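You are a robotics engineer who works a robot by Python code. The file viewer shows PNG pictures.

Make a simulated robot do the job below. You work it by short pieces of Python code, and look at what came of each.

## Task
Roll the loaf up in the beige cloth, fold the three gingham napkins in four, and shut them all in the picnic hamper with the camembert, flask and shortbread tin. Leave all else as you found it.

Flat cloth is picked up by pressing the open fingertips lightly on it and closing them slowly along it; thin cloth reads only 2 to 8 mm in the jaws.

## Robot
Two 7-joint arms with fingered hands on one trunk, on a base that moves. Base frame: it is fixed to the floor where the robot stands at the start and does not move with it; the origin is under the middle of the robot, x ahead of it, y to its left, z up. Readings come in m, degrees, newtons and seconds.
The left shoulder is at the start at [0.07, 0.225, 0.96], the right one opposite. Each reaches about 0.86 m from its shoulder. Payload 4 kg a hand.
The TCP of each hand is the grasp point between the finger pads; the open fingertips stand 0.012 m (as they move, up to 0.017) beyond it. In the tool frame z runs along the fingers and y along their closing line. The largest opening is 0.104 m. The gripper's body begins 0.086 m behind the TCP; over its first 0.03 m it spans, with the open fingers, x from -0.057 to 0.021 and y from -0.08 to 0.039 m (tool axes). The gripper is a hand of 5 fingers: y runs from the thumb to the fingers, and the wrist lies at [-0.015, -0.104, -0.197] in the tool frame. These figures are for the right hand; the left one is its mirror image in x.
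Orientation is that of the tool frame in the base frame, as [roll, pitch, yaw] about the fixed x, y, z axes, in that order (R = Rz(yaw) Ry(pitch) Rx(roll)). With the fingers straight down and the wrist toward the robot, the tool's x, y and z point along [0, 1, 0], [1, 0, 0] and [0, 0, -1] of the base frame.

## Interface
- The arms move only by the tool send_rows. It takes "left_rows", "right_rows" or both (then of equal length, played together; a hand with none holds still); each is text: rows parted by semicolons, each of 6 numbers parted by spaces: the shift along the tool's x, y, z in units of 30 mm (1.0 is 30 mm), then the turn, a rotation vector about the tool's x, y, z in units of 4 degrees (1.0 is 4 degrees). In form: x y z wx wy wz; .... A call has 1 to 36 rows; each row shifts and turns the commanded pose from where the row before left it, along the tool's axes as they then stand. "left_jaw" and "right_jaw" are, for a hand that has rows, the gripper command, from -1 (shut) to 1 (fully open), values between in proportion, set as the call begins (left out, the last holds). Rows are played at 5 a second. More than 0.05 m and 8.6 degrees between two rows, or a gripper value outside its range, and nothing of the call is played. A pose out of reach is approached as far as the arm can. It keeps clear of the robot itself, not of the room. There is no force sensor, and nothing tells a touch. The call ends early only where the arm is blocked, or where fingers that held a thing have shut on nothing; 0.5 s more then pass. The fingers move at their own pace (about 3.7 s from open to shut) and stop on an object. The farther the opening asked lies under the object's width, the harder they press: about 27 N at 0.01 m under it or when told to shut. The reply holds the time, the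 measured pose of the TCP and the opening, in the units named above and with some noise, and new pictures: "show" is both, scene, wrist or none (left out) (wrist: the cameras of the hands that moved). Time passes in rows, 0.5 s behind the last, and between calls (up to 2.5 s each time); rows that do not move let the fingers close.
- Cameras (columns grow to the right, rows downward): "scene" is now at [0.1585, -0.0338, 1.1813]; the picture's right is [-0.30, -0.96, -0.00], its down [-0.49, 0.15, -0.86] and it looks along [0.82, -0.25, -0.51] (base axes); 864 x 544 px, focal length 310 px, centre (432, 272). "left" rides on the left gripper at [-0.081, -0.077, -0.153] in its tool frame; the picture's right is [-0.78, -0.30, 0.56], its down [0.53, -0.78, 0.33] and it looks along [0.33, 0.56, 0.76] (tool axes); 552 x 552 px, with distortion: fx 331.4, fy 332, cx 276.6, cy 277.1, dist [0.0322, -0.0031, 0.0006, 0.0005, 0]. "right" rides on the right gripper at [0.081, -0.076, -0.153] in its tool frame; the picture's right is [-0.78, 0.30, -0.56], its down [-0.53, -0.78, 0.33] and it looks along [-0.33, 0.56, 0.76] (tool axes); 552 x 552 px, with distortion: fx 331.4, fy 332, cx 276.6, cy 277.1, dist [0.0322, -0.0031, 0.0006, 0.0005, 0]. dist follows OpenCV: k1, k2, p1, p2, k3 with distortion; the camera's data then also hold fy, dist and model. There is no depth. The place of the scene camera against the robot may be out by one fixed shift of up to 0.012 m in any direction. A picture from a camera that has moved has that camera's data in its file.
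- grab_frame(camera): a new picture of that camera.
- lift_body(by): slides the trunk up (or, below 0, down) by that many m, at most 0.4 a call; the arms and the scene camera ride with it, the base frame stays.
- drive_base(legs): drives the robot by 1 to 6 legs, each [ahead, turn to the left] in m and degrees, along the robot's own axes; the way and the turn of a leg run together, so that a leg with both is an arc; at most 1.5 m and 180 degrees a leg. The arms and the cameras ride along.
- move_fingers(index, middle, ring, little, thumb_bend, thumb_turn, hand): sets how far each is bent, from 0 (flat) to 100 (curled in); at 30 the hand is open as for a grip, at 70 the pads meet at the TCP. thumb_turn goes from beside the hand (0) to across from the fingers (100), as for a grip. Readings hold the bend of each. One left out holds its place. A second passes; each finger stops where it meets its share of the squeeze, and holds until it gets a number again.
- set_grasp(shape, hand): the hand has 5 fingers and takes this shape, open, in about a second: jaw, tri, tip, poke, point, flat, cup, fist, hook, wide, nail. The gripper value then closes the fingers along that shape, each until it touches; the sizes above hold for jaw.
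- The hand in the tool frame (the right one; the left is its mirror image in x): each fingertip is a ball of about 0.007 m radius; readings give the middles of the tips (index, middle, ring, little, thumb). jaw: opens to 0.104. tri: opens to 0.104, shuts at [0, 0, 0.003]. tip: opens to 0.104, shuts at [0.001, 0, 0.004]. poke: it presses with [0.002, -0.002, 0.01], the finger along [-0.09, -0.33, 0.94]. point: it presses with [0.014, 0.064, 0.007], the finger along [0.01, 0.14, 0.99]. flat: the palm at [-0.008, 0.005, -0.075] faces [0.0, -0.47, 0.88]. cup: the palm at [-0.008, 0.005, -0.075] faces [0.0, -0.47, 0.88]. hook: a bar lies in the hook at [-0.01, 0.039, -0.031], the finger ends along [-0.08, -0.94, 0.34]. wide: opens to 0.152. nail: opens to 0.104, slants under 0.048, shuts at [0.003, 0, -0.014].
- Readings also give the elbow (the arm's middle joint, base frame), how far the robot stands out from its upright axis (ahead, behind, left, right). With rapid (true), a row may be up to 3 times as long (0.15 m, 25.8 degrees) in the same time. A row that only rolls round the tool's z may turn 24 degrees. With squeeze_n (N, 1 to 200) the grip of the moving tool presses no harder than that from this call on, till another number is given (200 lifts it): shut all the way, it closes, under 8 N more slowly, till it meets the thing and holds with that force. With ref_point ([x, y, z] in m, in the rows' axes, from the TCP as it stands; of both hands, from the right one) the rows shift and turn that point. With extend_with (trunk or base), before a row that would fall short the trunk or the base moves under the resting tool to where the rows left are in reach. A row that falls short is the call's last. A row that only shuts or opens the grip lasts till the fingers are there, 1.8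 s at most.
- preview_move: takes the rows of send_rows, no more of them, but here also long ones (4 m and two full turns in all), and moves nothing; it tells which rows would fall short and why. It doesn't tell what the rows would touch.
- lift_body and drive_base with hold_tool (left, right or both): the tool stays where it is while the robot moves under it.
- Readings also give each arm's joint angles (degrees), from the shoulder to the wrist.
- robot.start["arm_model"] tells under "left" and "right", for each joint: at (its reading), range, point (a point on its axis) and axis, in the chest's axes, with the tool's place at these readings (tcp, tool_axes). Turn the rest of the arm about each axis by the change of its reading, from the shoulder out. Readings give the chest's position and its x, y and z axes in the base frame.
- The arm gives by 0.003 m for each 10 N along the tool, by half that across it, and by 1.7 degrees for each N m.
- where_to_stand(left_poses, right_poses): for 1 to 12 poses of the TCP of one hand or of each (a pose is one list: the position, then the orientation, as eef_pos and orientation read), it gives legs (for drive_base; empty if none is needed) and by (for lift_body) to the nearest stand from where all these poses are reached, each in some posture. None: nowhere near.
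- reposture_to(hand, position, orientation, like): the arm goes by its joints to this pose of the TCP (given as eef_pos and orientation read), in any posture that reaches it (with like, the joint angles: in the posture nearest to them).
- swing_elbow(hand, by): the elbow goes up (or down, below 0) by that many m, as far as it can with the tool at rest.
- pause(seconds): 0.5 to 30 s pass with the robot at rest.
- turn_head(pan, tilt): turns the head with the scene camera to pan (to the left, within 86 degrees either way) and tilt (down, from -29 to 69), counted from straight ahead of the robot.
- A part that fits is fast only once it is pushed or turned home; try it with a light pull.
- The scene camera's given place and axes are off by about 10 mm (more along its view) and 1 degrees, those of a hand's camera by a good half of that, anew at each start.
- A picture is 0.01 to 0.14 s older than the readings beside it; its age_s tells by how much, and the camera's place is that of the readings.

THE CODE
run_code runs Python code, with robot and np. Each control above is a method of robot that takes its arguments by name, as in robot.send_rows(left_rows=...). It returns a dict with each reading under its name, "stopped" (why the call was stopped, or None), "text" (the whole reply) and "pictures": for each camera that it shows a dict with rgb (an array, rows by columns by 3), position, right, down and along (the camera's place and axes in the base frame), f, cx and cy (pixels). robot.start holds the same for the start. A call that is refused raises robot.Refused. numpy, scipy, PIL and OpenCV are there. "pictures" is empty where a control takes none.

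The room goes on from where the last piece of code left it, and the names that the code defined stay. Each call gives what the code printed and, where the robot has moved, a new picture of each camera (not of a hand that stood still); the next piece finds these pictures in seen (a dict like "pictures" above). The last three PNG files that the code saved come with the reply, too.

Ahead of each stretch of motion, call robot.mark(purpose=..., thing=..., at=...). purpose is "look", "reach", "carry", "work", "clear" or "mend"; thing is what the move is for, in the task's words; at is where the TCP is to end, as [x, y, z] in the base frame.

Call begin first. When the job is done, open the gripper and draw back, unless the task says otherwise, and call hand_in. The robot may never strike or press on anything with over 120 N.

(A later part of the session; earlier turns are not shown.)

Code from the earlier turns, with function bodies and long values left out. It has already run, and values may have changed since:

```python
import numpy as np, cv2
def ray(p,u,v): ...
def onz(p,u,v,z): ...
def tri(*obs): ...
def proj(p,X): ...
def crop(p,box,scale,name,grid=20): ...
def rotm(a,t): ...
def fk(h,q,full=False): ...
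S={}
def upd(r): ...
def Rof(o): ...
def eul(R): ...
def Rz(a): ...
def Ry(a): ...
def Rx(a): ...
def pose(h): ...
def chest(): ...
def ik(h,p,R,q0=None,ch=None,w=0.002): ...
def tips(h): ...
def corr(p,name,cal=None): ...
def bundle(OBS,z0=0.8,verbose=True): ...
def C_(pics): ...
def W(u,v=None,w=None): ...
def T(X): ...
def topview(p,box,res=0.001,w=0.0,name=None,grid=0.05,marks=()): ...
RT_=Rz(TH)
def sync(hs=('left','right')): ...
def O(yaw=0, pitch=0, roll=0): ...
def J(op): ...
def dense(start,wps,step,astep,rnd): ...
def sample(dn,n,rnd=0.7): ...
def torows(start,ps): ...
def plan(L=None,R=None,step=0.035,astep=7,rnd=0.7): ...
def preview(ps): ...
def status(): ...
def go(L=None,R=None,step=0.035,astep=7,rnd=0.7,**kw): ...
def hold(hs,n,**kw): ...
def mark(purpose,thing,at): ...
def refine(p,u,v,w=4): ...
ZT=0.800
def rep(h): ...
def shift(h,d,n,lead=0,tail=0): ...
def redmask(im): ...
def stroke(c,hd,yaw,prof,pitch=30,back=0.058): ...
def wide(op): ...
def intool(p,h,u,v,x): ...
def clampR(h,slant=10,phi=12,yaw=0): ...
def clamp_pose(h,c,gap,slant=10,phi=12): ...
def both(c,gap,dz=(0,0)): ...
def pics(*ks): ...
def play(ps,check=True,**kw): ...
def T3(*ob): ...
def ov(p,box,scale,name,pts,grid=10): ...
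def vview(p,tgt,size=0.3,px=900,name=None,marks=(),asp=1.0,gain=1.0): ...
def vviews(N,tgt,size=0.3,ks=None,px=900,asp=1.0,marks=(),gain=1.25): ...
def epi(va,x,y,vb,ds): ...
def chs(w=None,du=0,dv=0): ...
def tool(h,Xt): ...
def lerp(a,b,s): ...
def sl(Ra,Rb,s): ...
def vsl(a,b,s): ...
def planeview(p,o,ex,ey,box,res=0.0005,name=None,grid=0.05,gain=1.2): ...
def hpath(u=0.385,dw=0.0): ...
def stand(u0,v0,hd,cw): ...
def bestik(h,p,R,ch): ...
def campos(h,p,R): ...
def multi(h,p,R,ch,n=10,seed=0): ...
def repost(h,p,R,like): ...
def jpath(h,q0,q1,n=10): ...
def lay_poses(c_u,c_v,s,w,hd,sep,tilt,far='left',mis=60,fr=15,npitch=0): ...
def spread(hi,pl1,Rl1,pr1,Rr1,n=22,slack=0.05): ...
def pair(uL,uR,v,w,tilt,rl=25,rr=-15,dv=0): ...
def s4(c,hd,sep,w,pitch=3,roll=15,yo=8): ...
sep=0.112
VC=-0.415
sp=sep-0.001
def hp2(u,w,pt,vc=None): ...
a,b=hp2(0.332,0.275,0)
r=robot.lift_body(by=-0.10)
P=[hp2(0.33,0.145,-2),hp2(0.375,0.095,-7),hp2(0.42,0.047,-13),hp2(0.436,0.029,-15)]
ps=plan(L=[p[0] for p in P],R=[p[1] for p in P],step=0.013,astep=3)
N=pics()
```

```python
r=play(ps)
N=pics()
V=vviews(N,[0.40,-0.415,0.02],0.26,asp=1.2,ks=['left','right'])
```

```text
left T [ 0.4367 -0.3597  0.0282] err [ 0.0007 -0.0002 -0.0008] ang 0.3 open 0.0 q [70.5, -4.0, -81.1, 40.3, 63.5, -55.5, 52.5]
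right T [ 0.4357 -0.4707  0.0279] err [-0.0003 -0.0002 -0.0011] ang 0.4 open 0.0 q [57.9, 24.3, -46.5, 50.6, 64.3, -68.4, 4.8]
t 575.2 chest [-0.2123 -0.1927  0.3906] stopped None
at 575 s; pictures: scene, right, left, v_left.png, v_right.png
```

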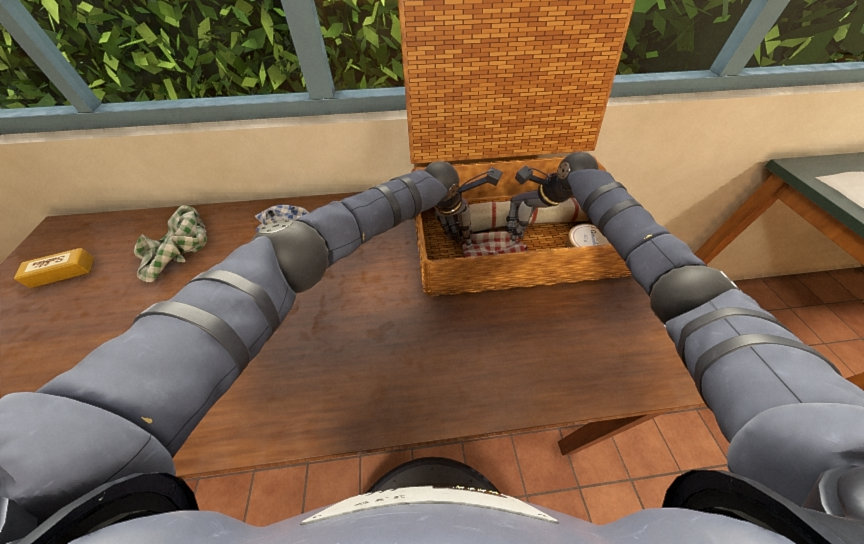

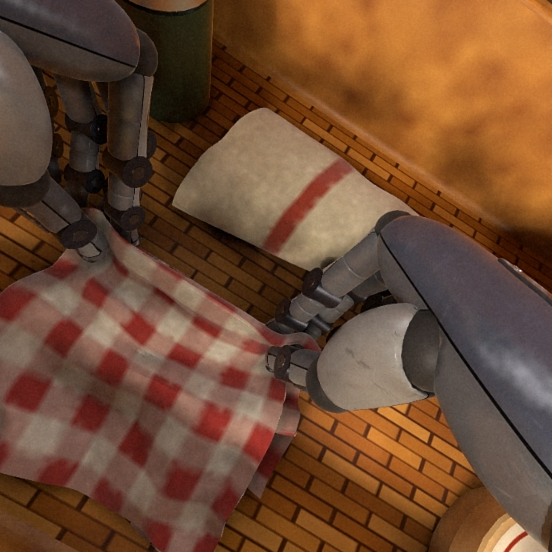

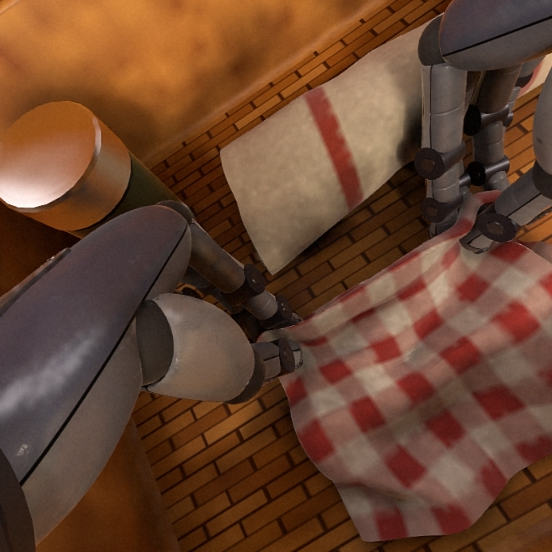

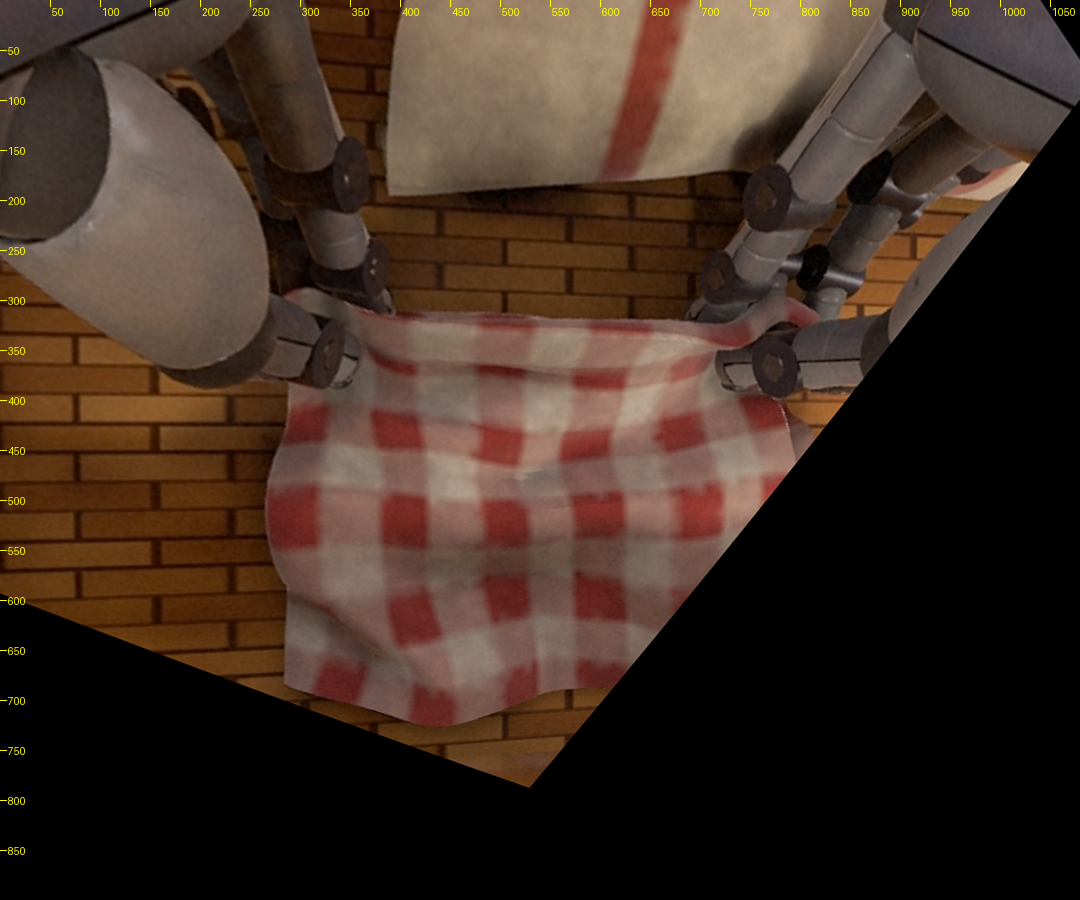

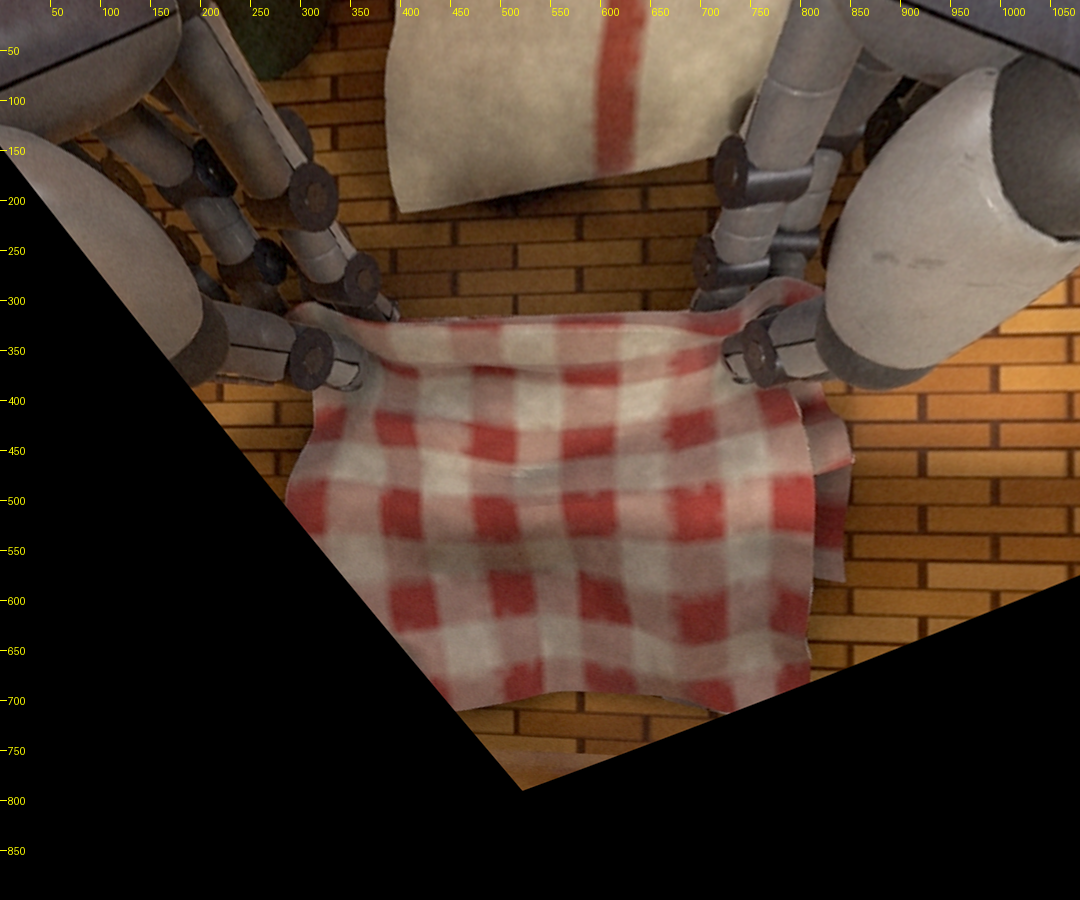

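```python
mark('mend','red napkin: lay it again, drawn over the rim',hp2(0.436,0.029,-15)[1][0])
P=[hp2(0.385,0.12,-8),hp2(0.34,0.265,0),hp2(0.27,0.262,0),hp2(0.262,0.195,0)]
r=go(L=[p[0] for p in P],R=[p[1] for p in P],step=0.028,astep=4,quiet=True)
P=[hp2(0.345,0.16,-4),hp2(0.40,0.10,-10),hp2(0.43,0.055,-14),hp2(0.437,0.029,-15)]
r=go(L=[p[0] for p in P],R=[p[1] for p in P],step=0.015,astep=3)
N=pics()
V=vviews(N,[0.40,-0.415,0.02],0.26,asp=1.2,ks=['left','right'])
```

```text
left T [ 0.4367 -0.3596  0.0277] err [-0.0003 -0.0001 -0.0013] ang 0.2 open 0.0 q [70.4, -4.2, -80.5, 40.0, 63.1, -55.6, 52.4]
right T [ 0.4365 -0.4702  0.0283] err [-0.0005  0.0003 -0.0007] ang 0.5 open 0.0 q [58.0, 23.9, -46.0, 50.1, 63.8, -68.8, 4.5]
t 583.3 chest [-0.2128 -0.1924  0.3898] stopped None
at 583 s; pictures: scene, v_left.png, v_right.png
```

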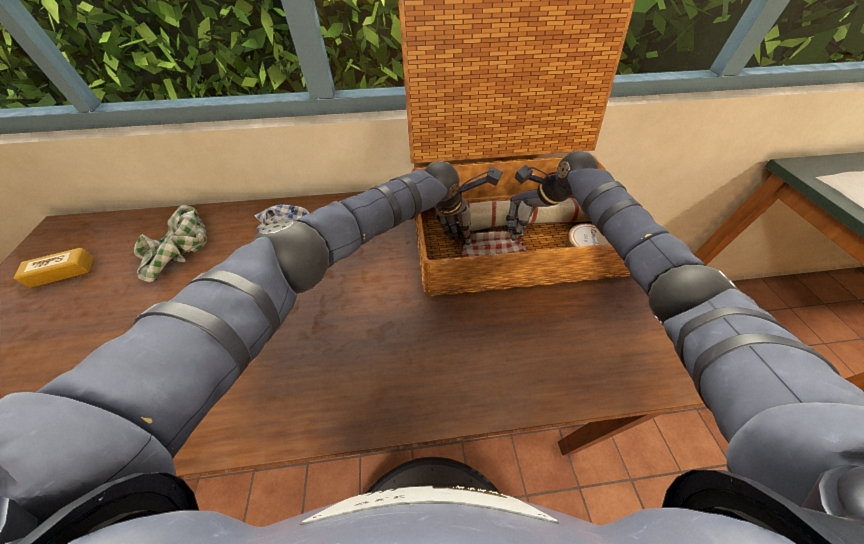

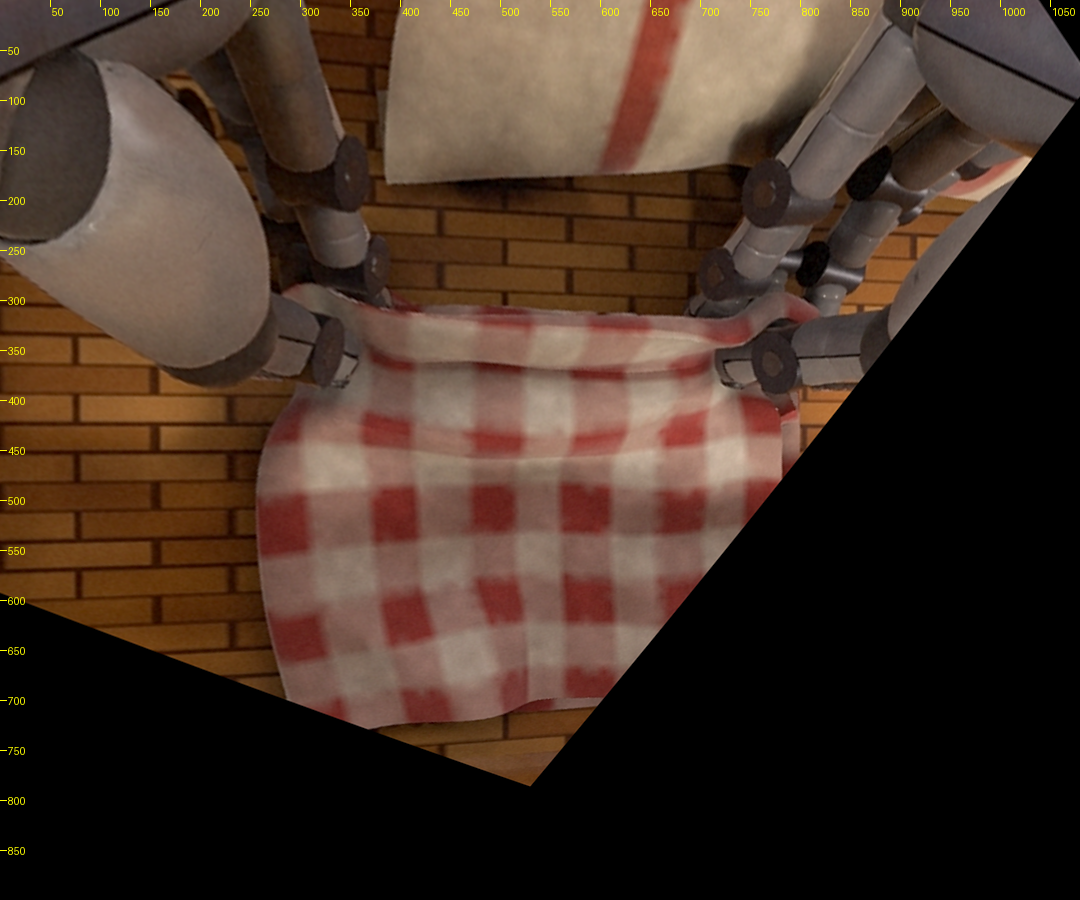

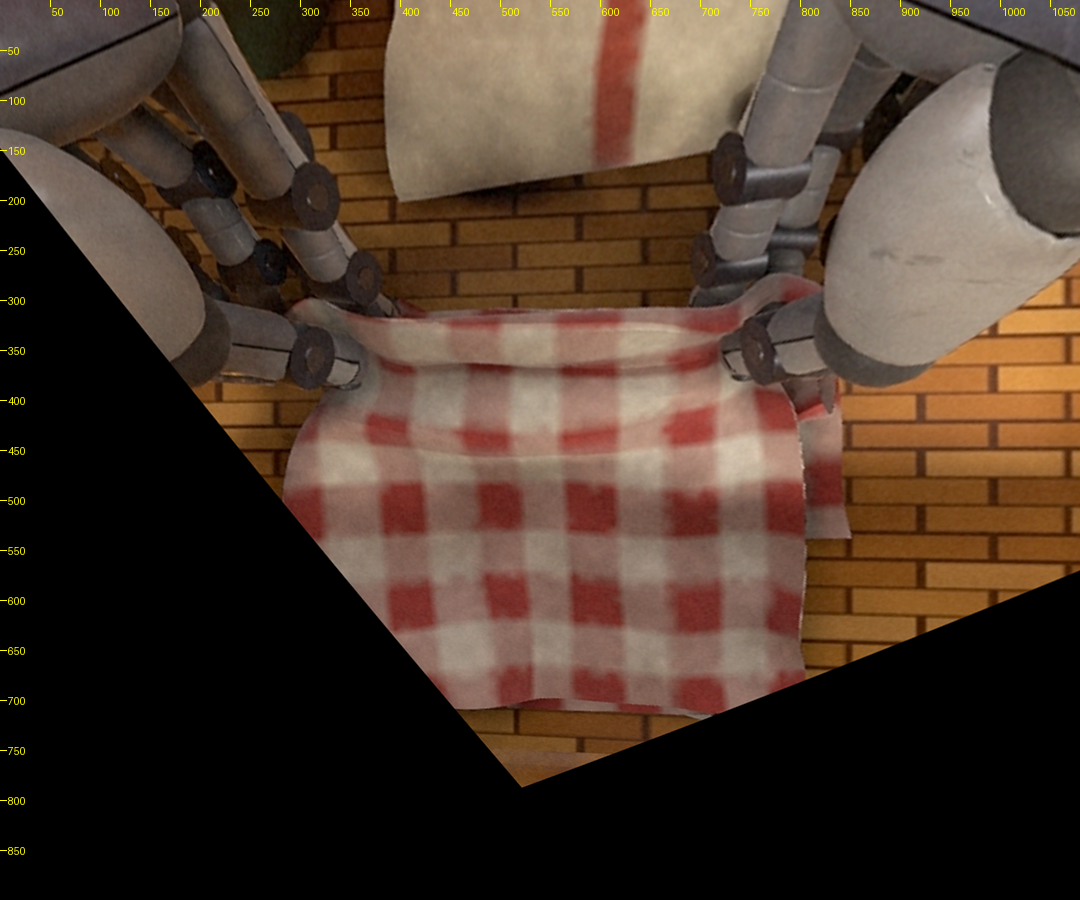

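```python
def vcam(pos,tgt,size,px=900,asp=1.0):
    o=W(pos);al=W(tgt)-o;dist=np.linalg.norm(al);al/=dist
    ri=np.cross(al,[0,0,1.])
    if np.linalg.norm(ri)<0.25: ri=RT_@np.array([0,-1.,0]);ri-=al*(ri@al)
    ri/=np.linalg.norm(ri);dn=np.cross(al,ri)
    return dict(position=o,along=al,right=ri,down=dn,f=px*dist/size,cx=int(px*asp)/2,cy=px/2)
p,R=pose('right');rel=R.T@(N['right']['position']-p)
cr=T(W(0.2499,0.0149,0.2895)+O(8,0,17)@rel)
cs=vcam((-0.130,0.061,0.686),(0.25,0.07,0.22),0.24,asp=1.2);cr=vcam(cr,(0.25,0.07,0.22),0.24,asp=1.2)
print('near outer',T3((cs,802,632),(cr,725,635)))
print('near inner',T3((cs,755,674),(cr,740,643)))
print('far',T3((cs,860,552),(cr,816,580)))
print(T(onz(V['right'],850,538,ZT+0.008)),T(onz(V['right'],560,705,ZT+0.012)))
```

```text
near outer (array([ 0.2326, -0.0009,  0.1621]), [0.0032, 0.0032])
near inner (array([0.2358, 0.0005, 0.1382]), [0.0068, 0.0068])
far (array([ 0.2582, -0.0204,  0.1658]), [0.0013, 0.0013])
[ 0.3743 -0.5044  0.008 ] [ 0.3233 -0.4201  0.012 ]
at 583 s; pictures: none, as the robot has not moved
```

```python
mark('mend','red napkin: lay it toward the front wall',hp2(0.368,0.024,0)[1][0])
P=[hp2(0.445,0.12,-10),hp2(0.475,0.195,0),hp2(0.497,0.20,0)]
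r=go(L=[p[0] for p in P],R=[p[1] for p in P],step=0.025,astep=4,quiet=True)
def rev(dw=0): return [hp2(0.462,0.15,0),hp2(0.42,0.097+dw,0),hp2(0.383,0.05+dw,-1),hp2(0.368,0.025+dw,-2)]
P=rev()
r=go(L=[p[0] for p in P],R=[p[1] for p in P],step=0.015,astep=3)
N=pics()
V=vviews(N,[0.40,-0.415,0.02],0.26,asp=1.2,ks=['left','right'])
```

```text
left T [ 0.3679 -0.3597  0.0245] err [-0.0001 -0.0002 -0.0005] ang 0.0 open 0.0 q [67.8, 8.5, -90.3, 76.4, 37.3, -57.2, 85.7]
right T [ 0.3675 -0.4705  0.026 ] err [-0.0005 -0.      0.001 ] ang 0.2 open 0.0 q [39.7, 40.4, -41.9, 84.6, 60.9, -57.3, 15.9]
t 590.0 chest [-0.2127 -0.1925  0.3892] stopped None
at 590 s; pictures: scene, right, left, v_left.png, v_right.png
```

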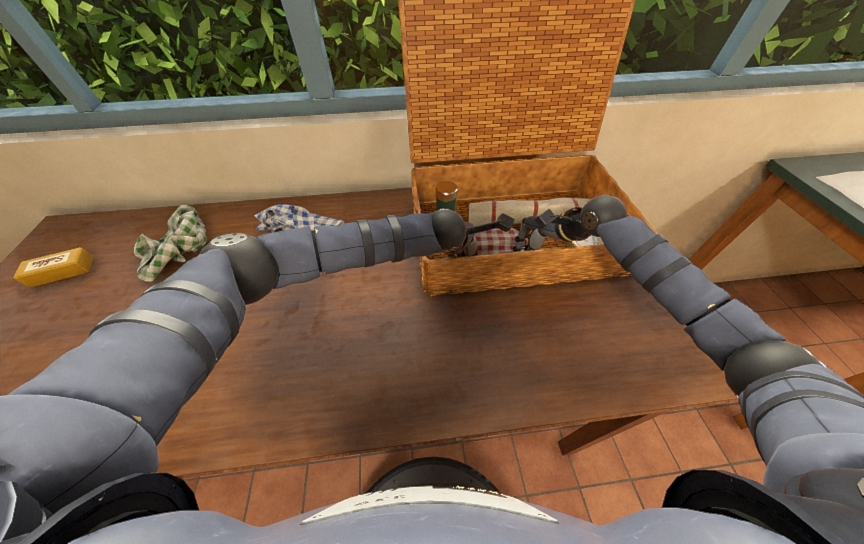

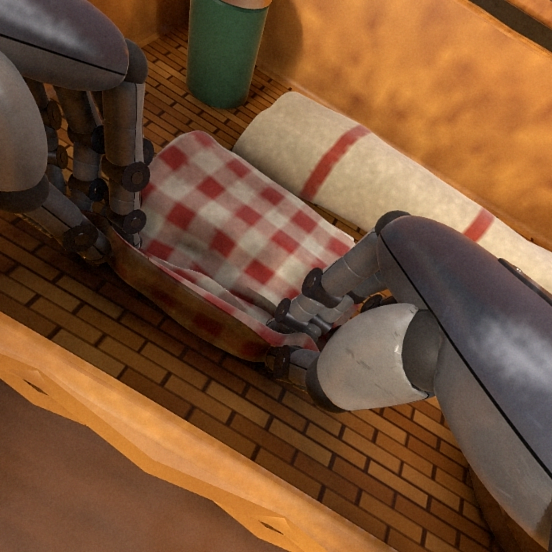

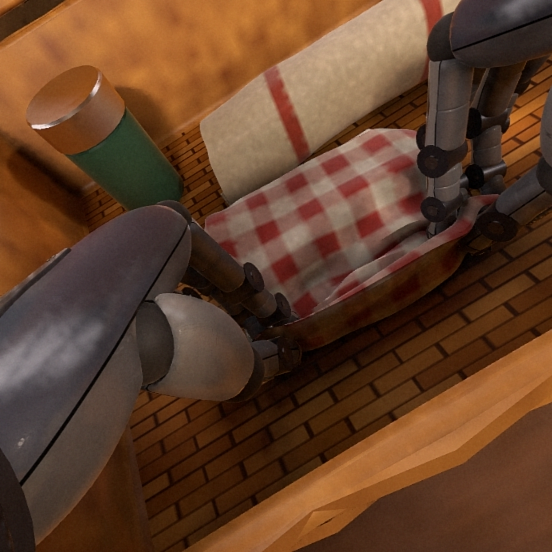

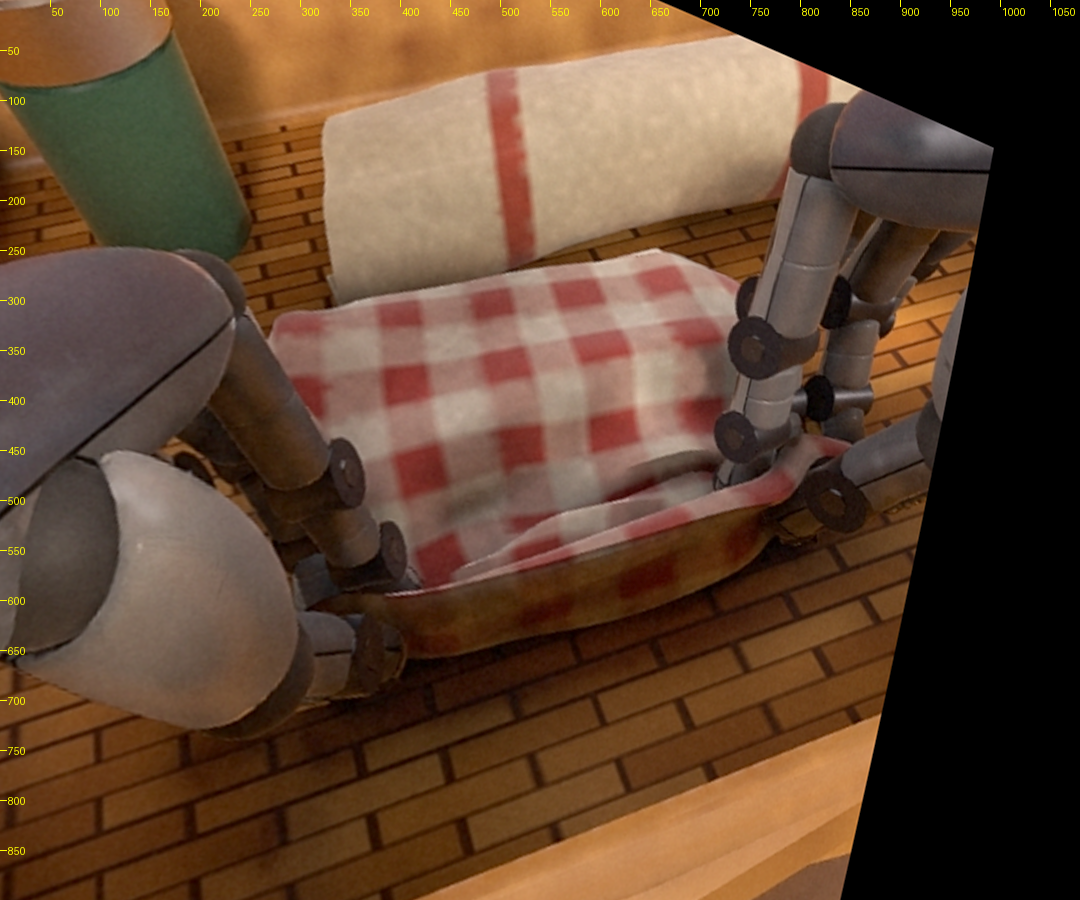

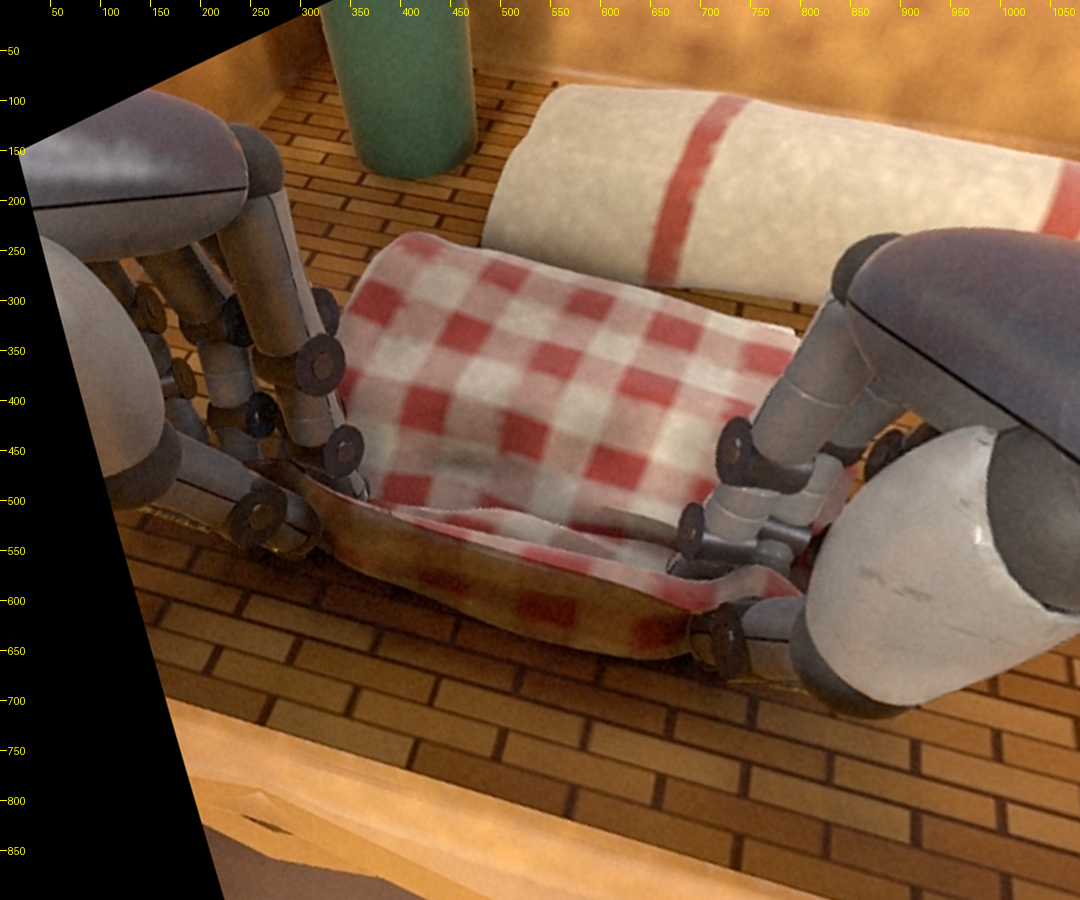

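```python
for a,b in [((300,322),(425,245)),((400,312),(505,275)),((492,303),(590,302)),((577,292),(675,330)),((660,278),(770,357)),
 ((305,395),(378,303)),((405,383),(465,333)),((507,366),(557,358)),((602,346),(648,385)),((420,470),(423,407)),((521,445),(524,434)),((612,430),(615,465)),((440,555),(408,490))]:
    print(T3((V['left'],*a),(V['right'],*b)))
```

```text
(array([ 0.4616, -0.3585,  0.0303]), [0.0002, 0.0002])
(array([ 0.4548, -0.3883,  0.0309]), [0.0003, 0.0003])
(array([ 0.4524, -0.417 ,  0.0282]), [0.0002, 0.0002])
(array([ 0.4499, -0.4449,  0.0263]), [0.0001, 0.0001])
(array([ 0.4505, -0.4752,  0.0222]), [0.0001, 0.0001])
(array([ 0.4287, -0.3562,  0.0354]), [0.0002, 0.0002])
(array([ 0.4286, -0.3835,  0.0298]), [0.0, 0.0])
(array([ 0.4248, -0.4132,  0.031 ]), [0.0006, 0.0006])
(array([ 0.4198, -0.441 ,  0.0343]), [0.0003, 0.0003])
(array([ 0.3994, -0.3805,  0.0289]), [0.0002, 0.0002])
(array([ 0.4015, -0.4097,  0.0235]), [0.0003, 0.0003])
(array([ 0.3995, -0.437 ,  0.0212]), [0.0005, 0.0005])
(array([ 0.3825, -0.3793,  0.0096]), [0.0, 0.0])
at 590 s; pictures: none, as the robot has not moved
```

```python
mark('mend','red napkin: lay it from the front wall to the loaf',hp2(0.466,0.052,-15)[1][0])
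P=[hp2(0.365,0.11,-4),hp2(0.345,0.165,-4),hp2(0.322,0.165,-4)]
r=go(L=[p[0] for p in P],R=[p[1] for p in P],step=0.022,astep=4,quiet=True)
def fwd(dw=0): return [hp2(0.322,0.133+dw,-6),hp2(0.345,0.112+dw,-10),hp2(0.38,0.082+dw,-13),hp2(0.43,0.058+dw*0.6,-15),hp2(0.467,0.052+dw*0.4,-15)]
P=fwd()
r=go(L=[p[0] for p in P],R=[p[1] for p in P],step=0.014,astep=3,rnd=0.4)
N=pics()
V=vviews(N,[0.42,-0.415,0.02],0.26,asp=1.2,ks=['left','right'])
```

```text
left T [ 0.4668 -0.3598  0.0512] err [-0.0002 -0.0003 -0.0008] ang 0.2 open 0.0 q [74.3, -11.3, -78.1, 23.1, 69.3, -54.9, 40.8]
right T [ 0.466  -0.4701  0.0513] err [-0.001   0.0004 -0.0007] ang 0.4 open 0.0 q [65.3, 18.2, -46.2, 36.6, 64.8, -69.1, -1.3]
t 596.7 chest [-0.2127 -0.1926  0.3903] stopped None
at 597 s; pictures: scene, right, left, v_left.png, v_right.png
```

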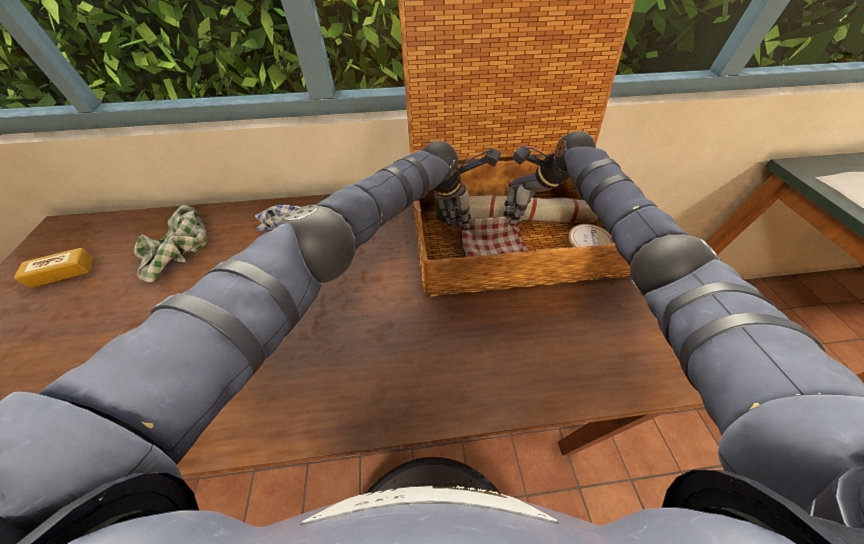

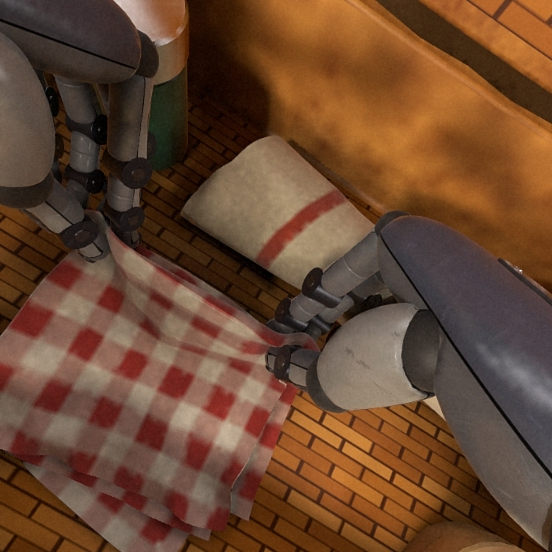

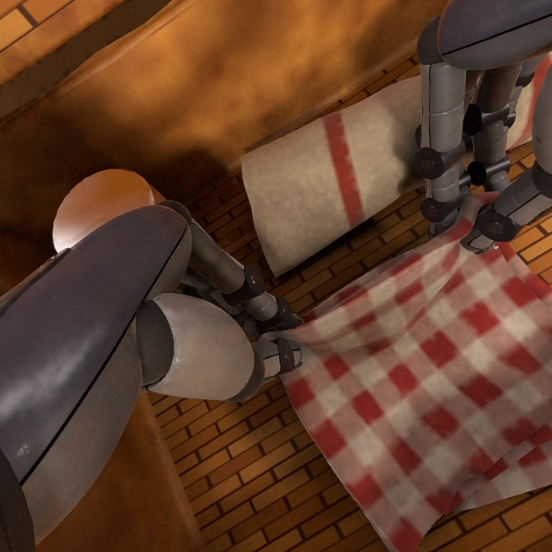

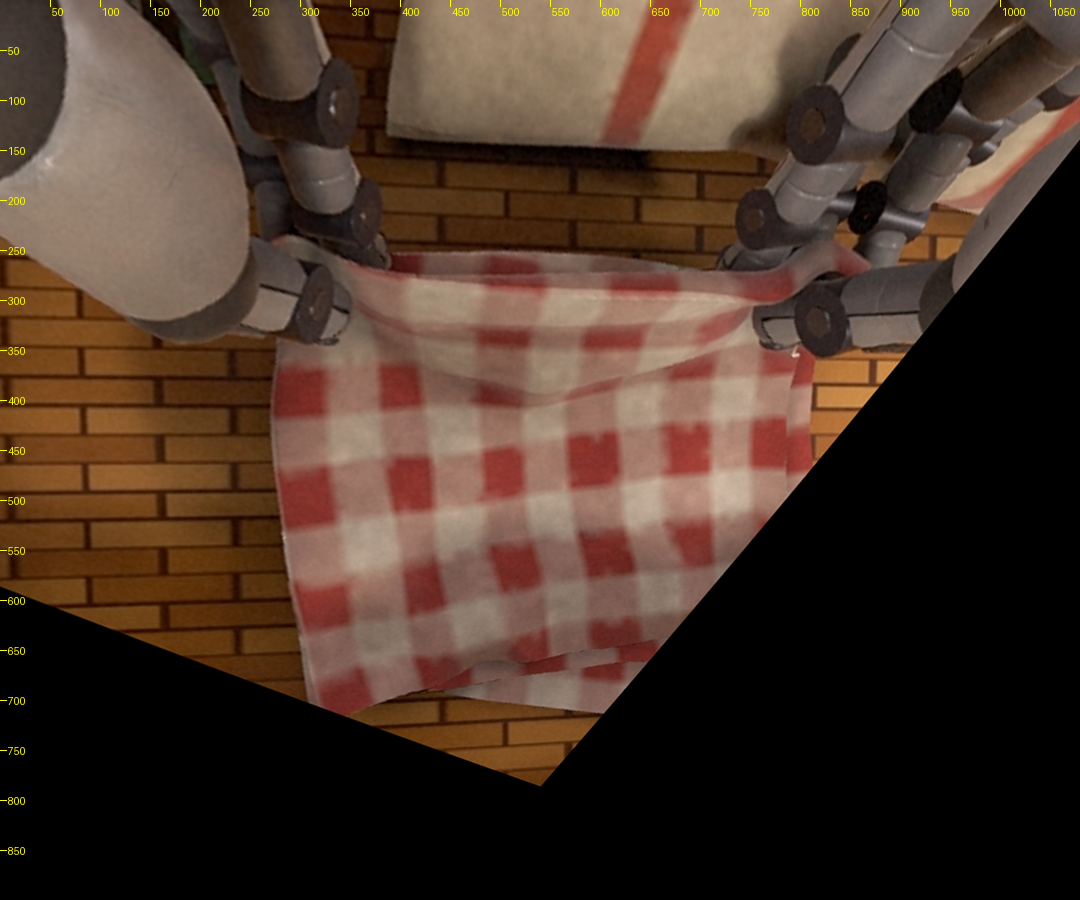

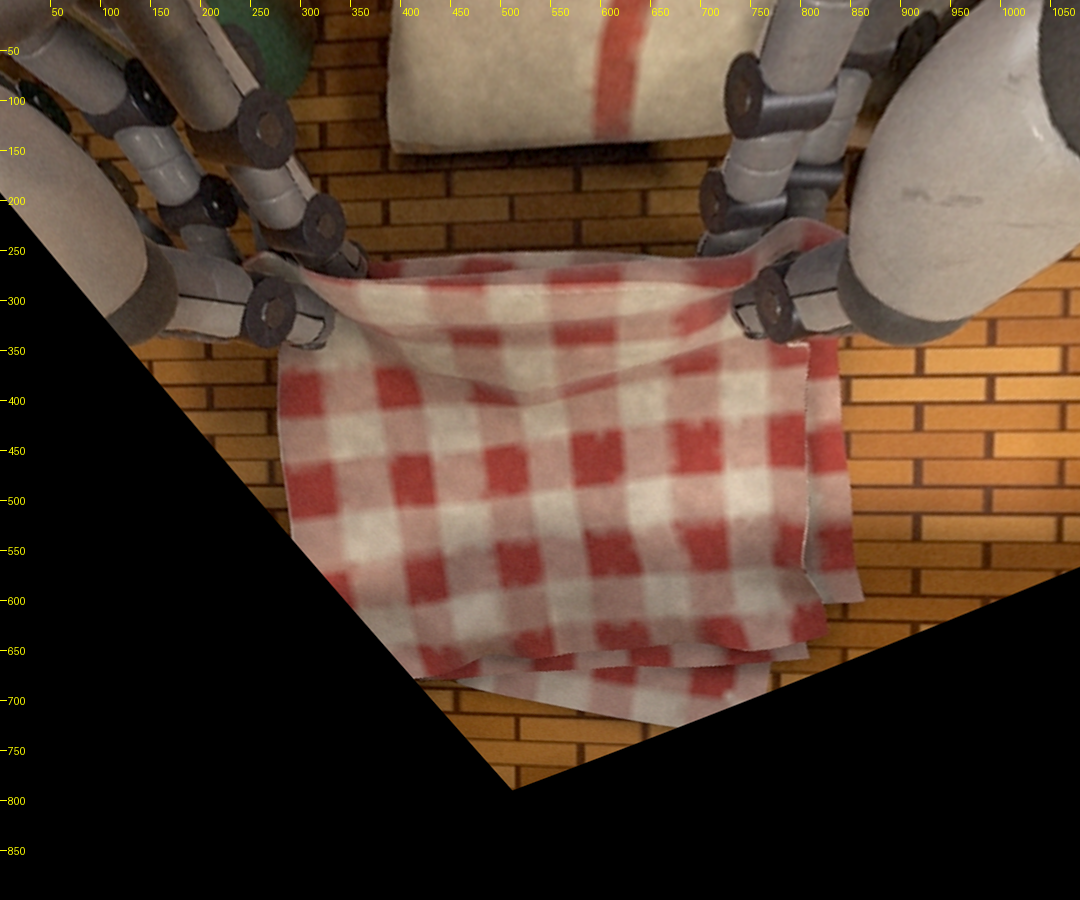

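```python
mark('clear','red napkin: let go in the hamper',W(0.47,-0.47,0.2))
a,b=hp2(0.462,0.041,-15)
ps=plan(L=[a],R=[b],step=0.004)
r=play(ps,jl=0.022,jr=0.022,quiet=True)
P=[hp2(0.465,0.06,-12),hp2(0.475,0.085,-8),hp2(0.46,0.16,0)]
ps=plan(L=[P[0][0]+(0.01,),P[1][0]+(0.012,),P[2][0],(W(0.40,-0.25,0.24),O(-15,5,-17))],R=[P[0][1]+(0.01,),P[1][1]+(0.012,),P[2][1],(W(0.39,-0.44,0.24),O(10,0,17))],step=0.03,astep=4)
r=play(ps)
N=pics()
for k in N: topview(N[k],(0.28,0.64,-0.76,-0.22),0.0005,w=0.012,name='top_%s.png'%k);
```

```text
left T [ 0.4008 -0.25    0.239 ] err [ 0.0008  0.     -0.001 ] ang 0.4 open 0.0246 q [85.6, 30.1, -79.8, 96.8, 57.9, -63.8, 67.4]
right T [ 0.3904 -0.4403  0.2382] err [ 0.0004 -0.0003 -0.0018] ang 0.3 open 0.0217 q [62.0, 38.1, -39.7, 89.9, 66.3, -79.7, 24.6]
t 602.2 chest [-0.2118 -0.1928  0.3897] stopped None
at 602 s; pictures: scene, right, left, top_scene.png, top_left.png, top_right.png
```

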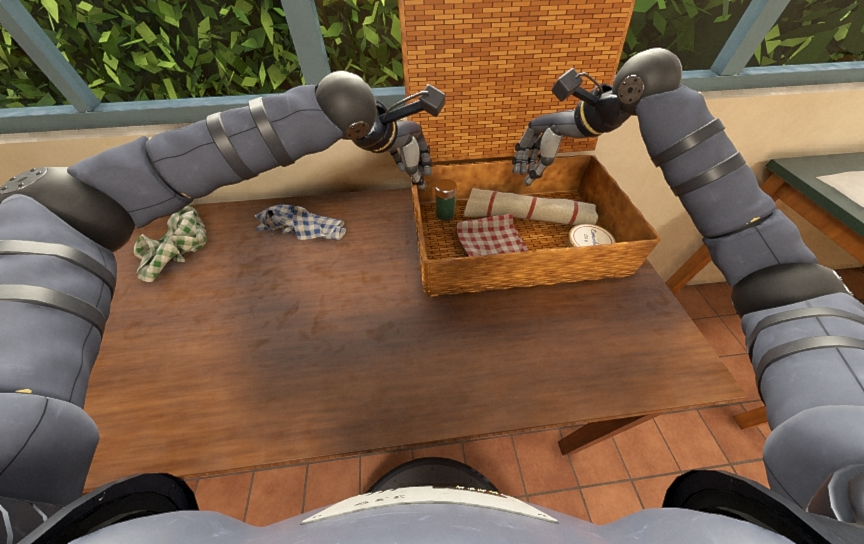

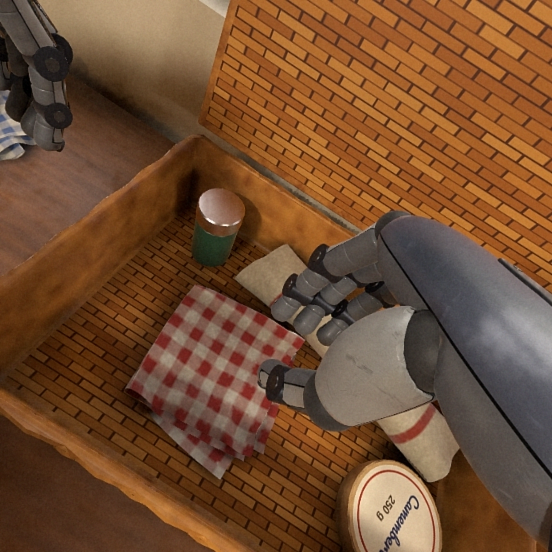

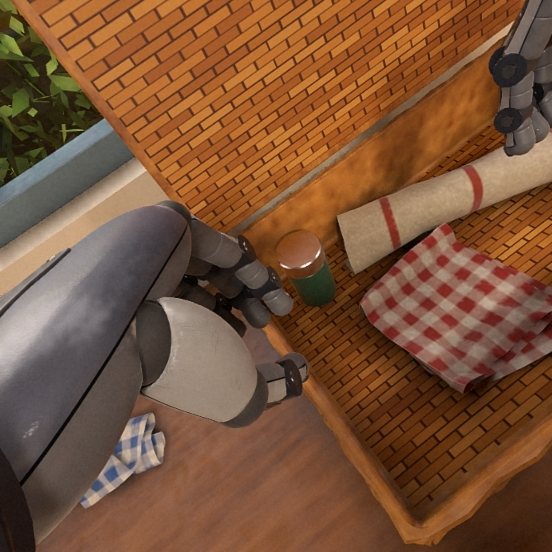

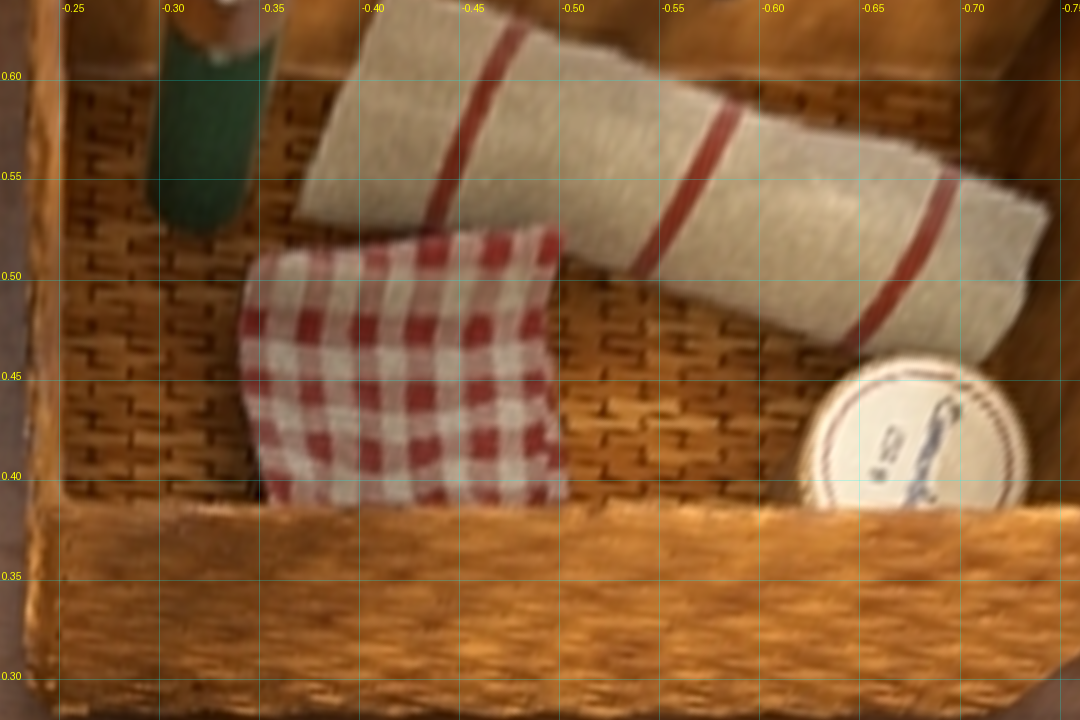

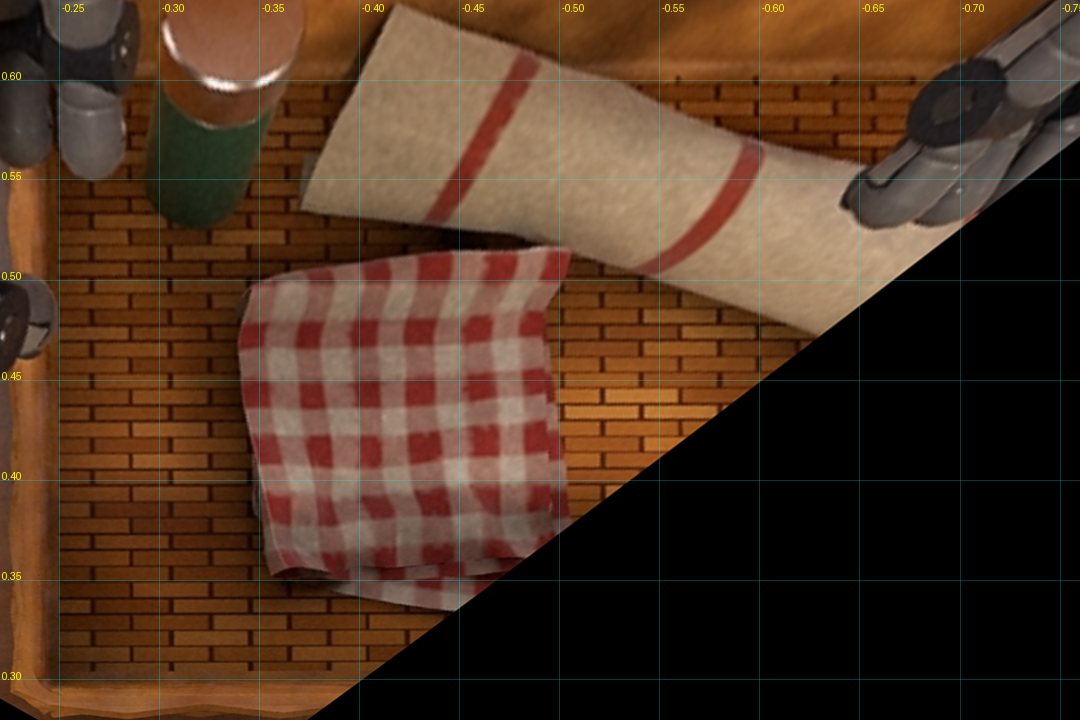

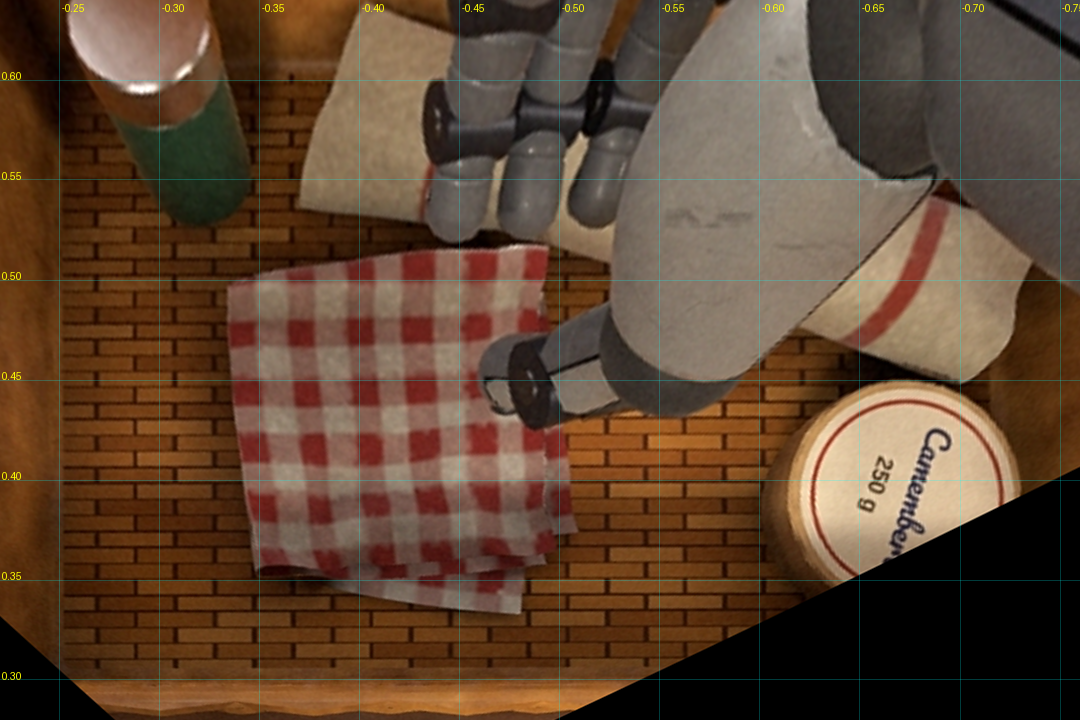

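```python
mark('reach','blue napkin',W(0.47,0.06,0.14))
r=go(L=[(W(0.46,0.05,0.15),O(-20,15,0))],R=[(W(0.27,-0.2,0.24),O(15,5,35))],step=0.035,astep=6,jl=0.04,jr=0.035)
N=pics()
V=vviews(N,[0.56,0.07,0.015],0.22,asp=1.5)
```

```text
left T [0.4612 0.0505 0.1495] err [ 0.0012  0.0005 -0.0005] ang 0.1 open 0.0409 q [76.7, 64.6, -86.1, 96.4, 57.1, -34.9, 33.8]
right T [ 0.2697 -0.2     0.2384] err [-0.0003 -0.     -0.0016] ang 0.3 open 0.0331 q [50.6, 24.2, -45.1, 117.7, 53.2, -74.2, 57.2]
t 605.0 chest [-0.2122 -0.1927  0.3906] stopped None
at 605 s; pictures: scene, right, left, v_scene.png, v_left.png, v_right.png
```

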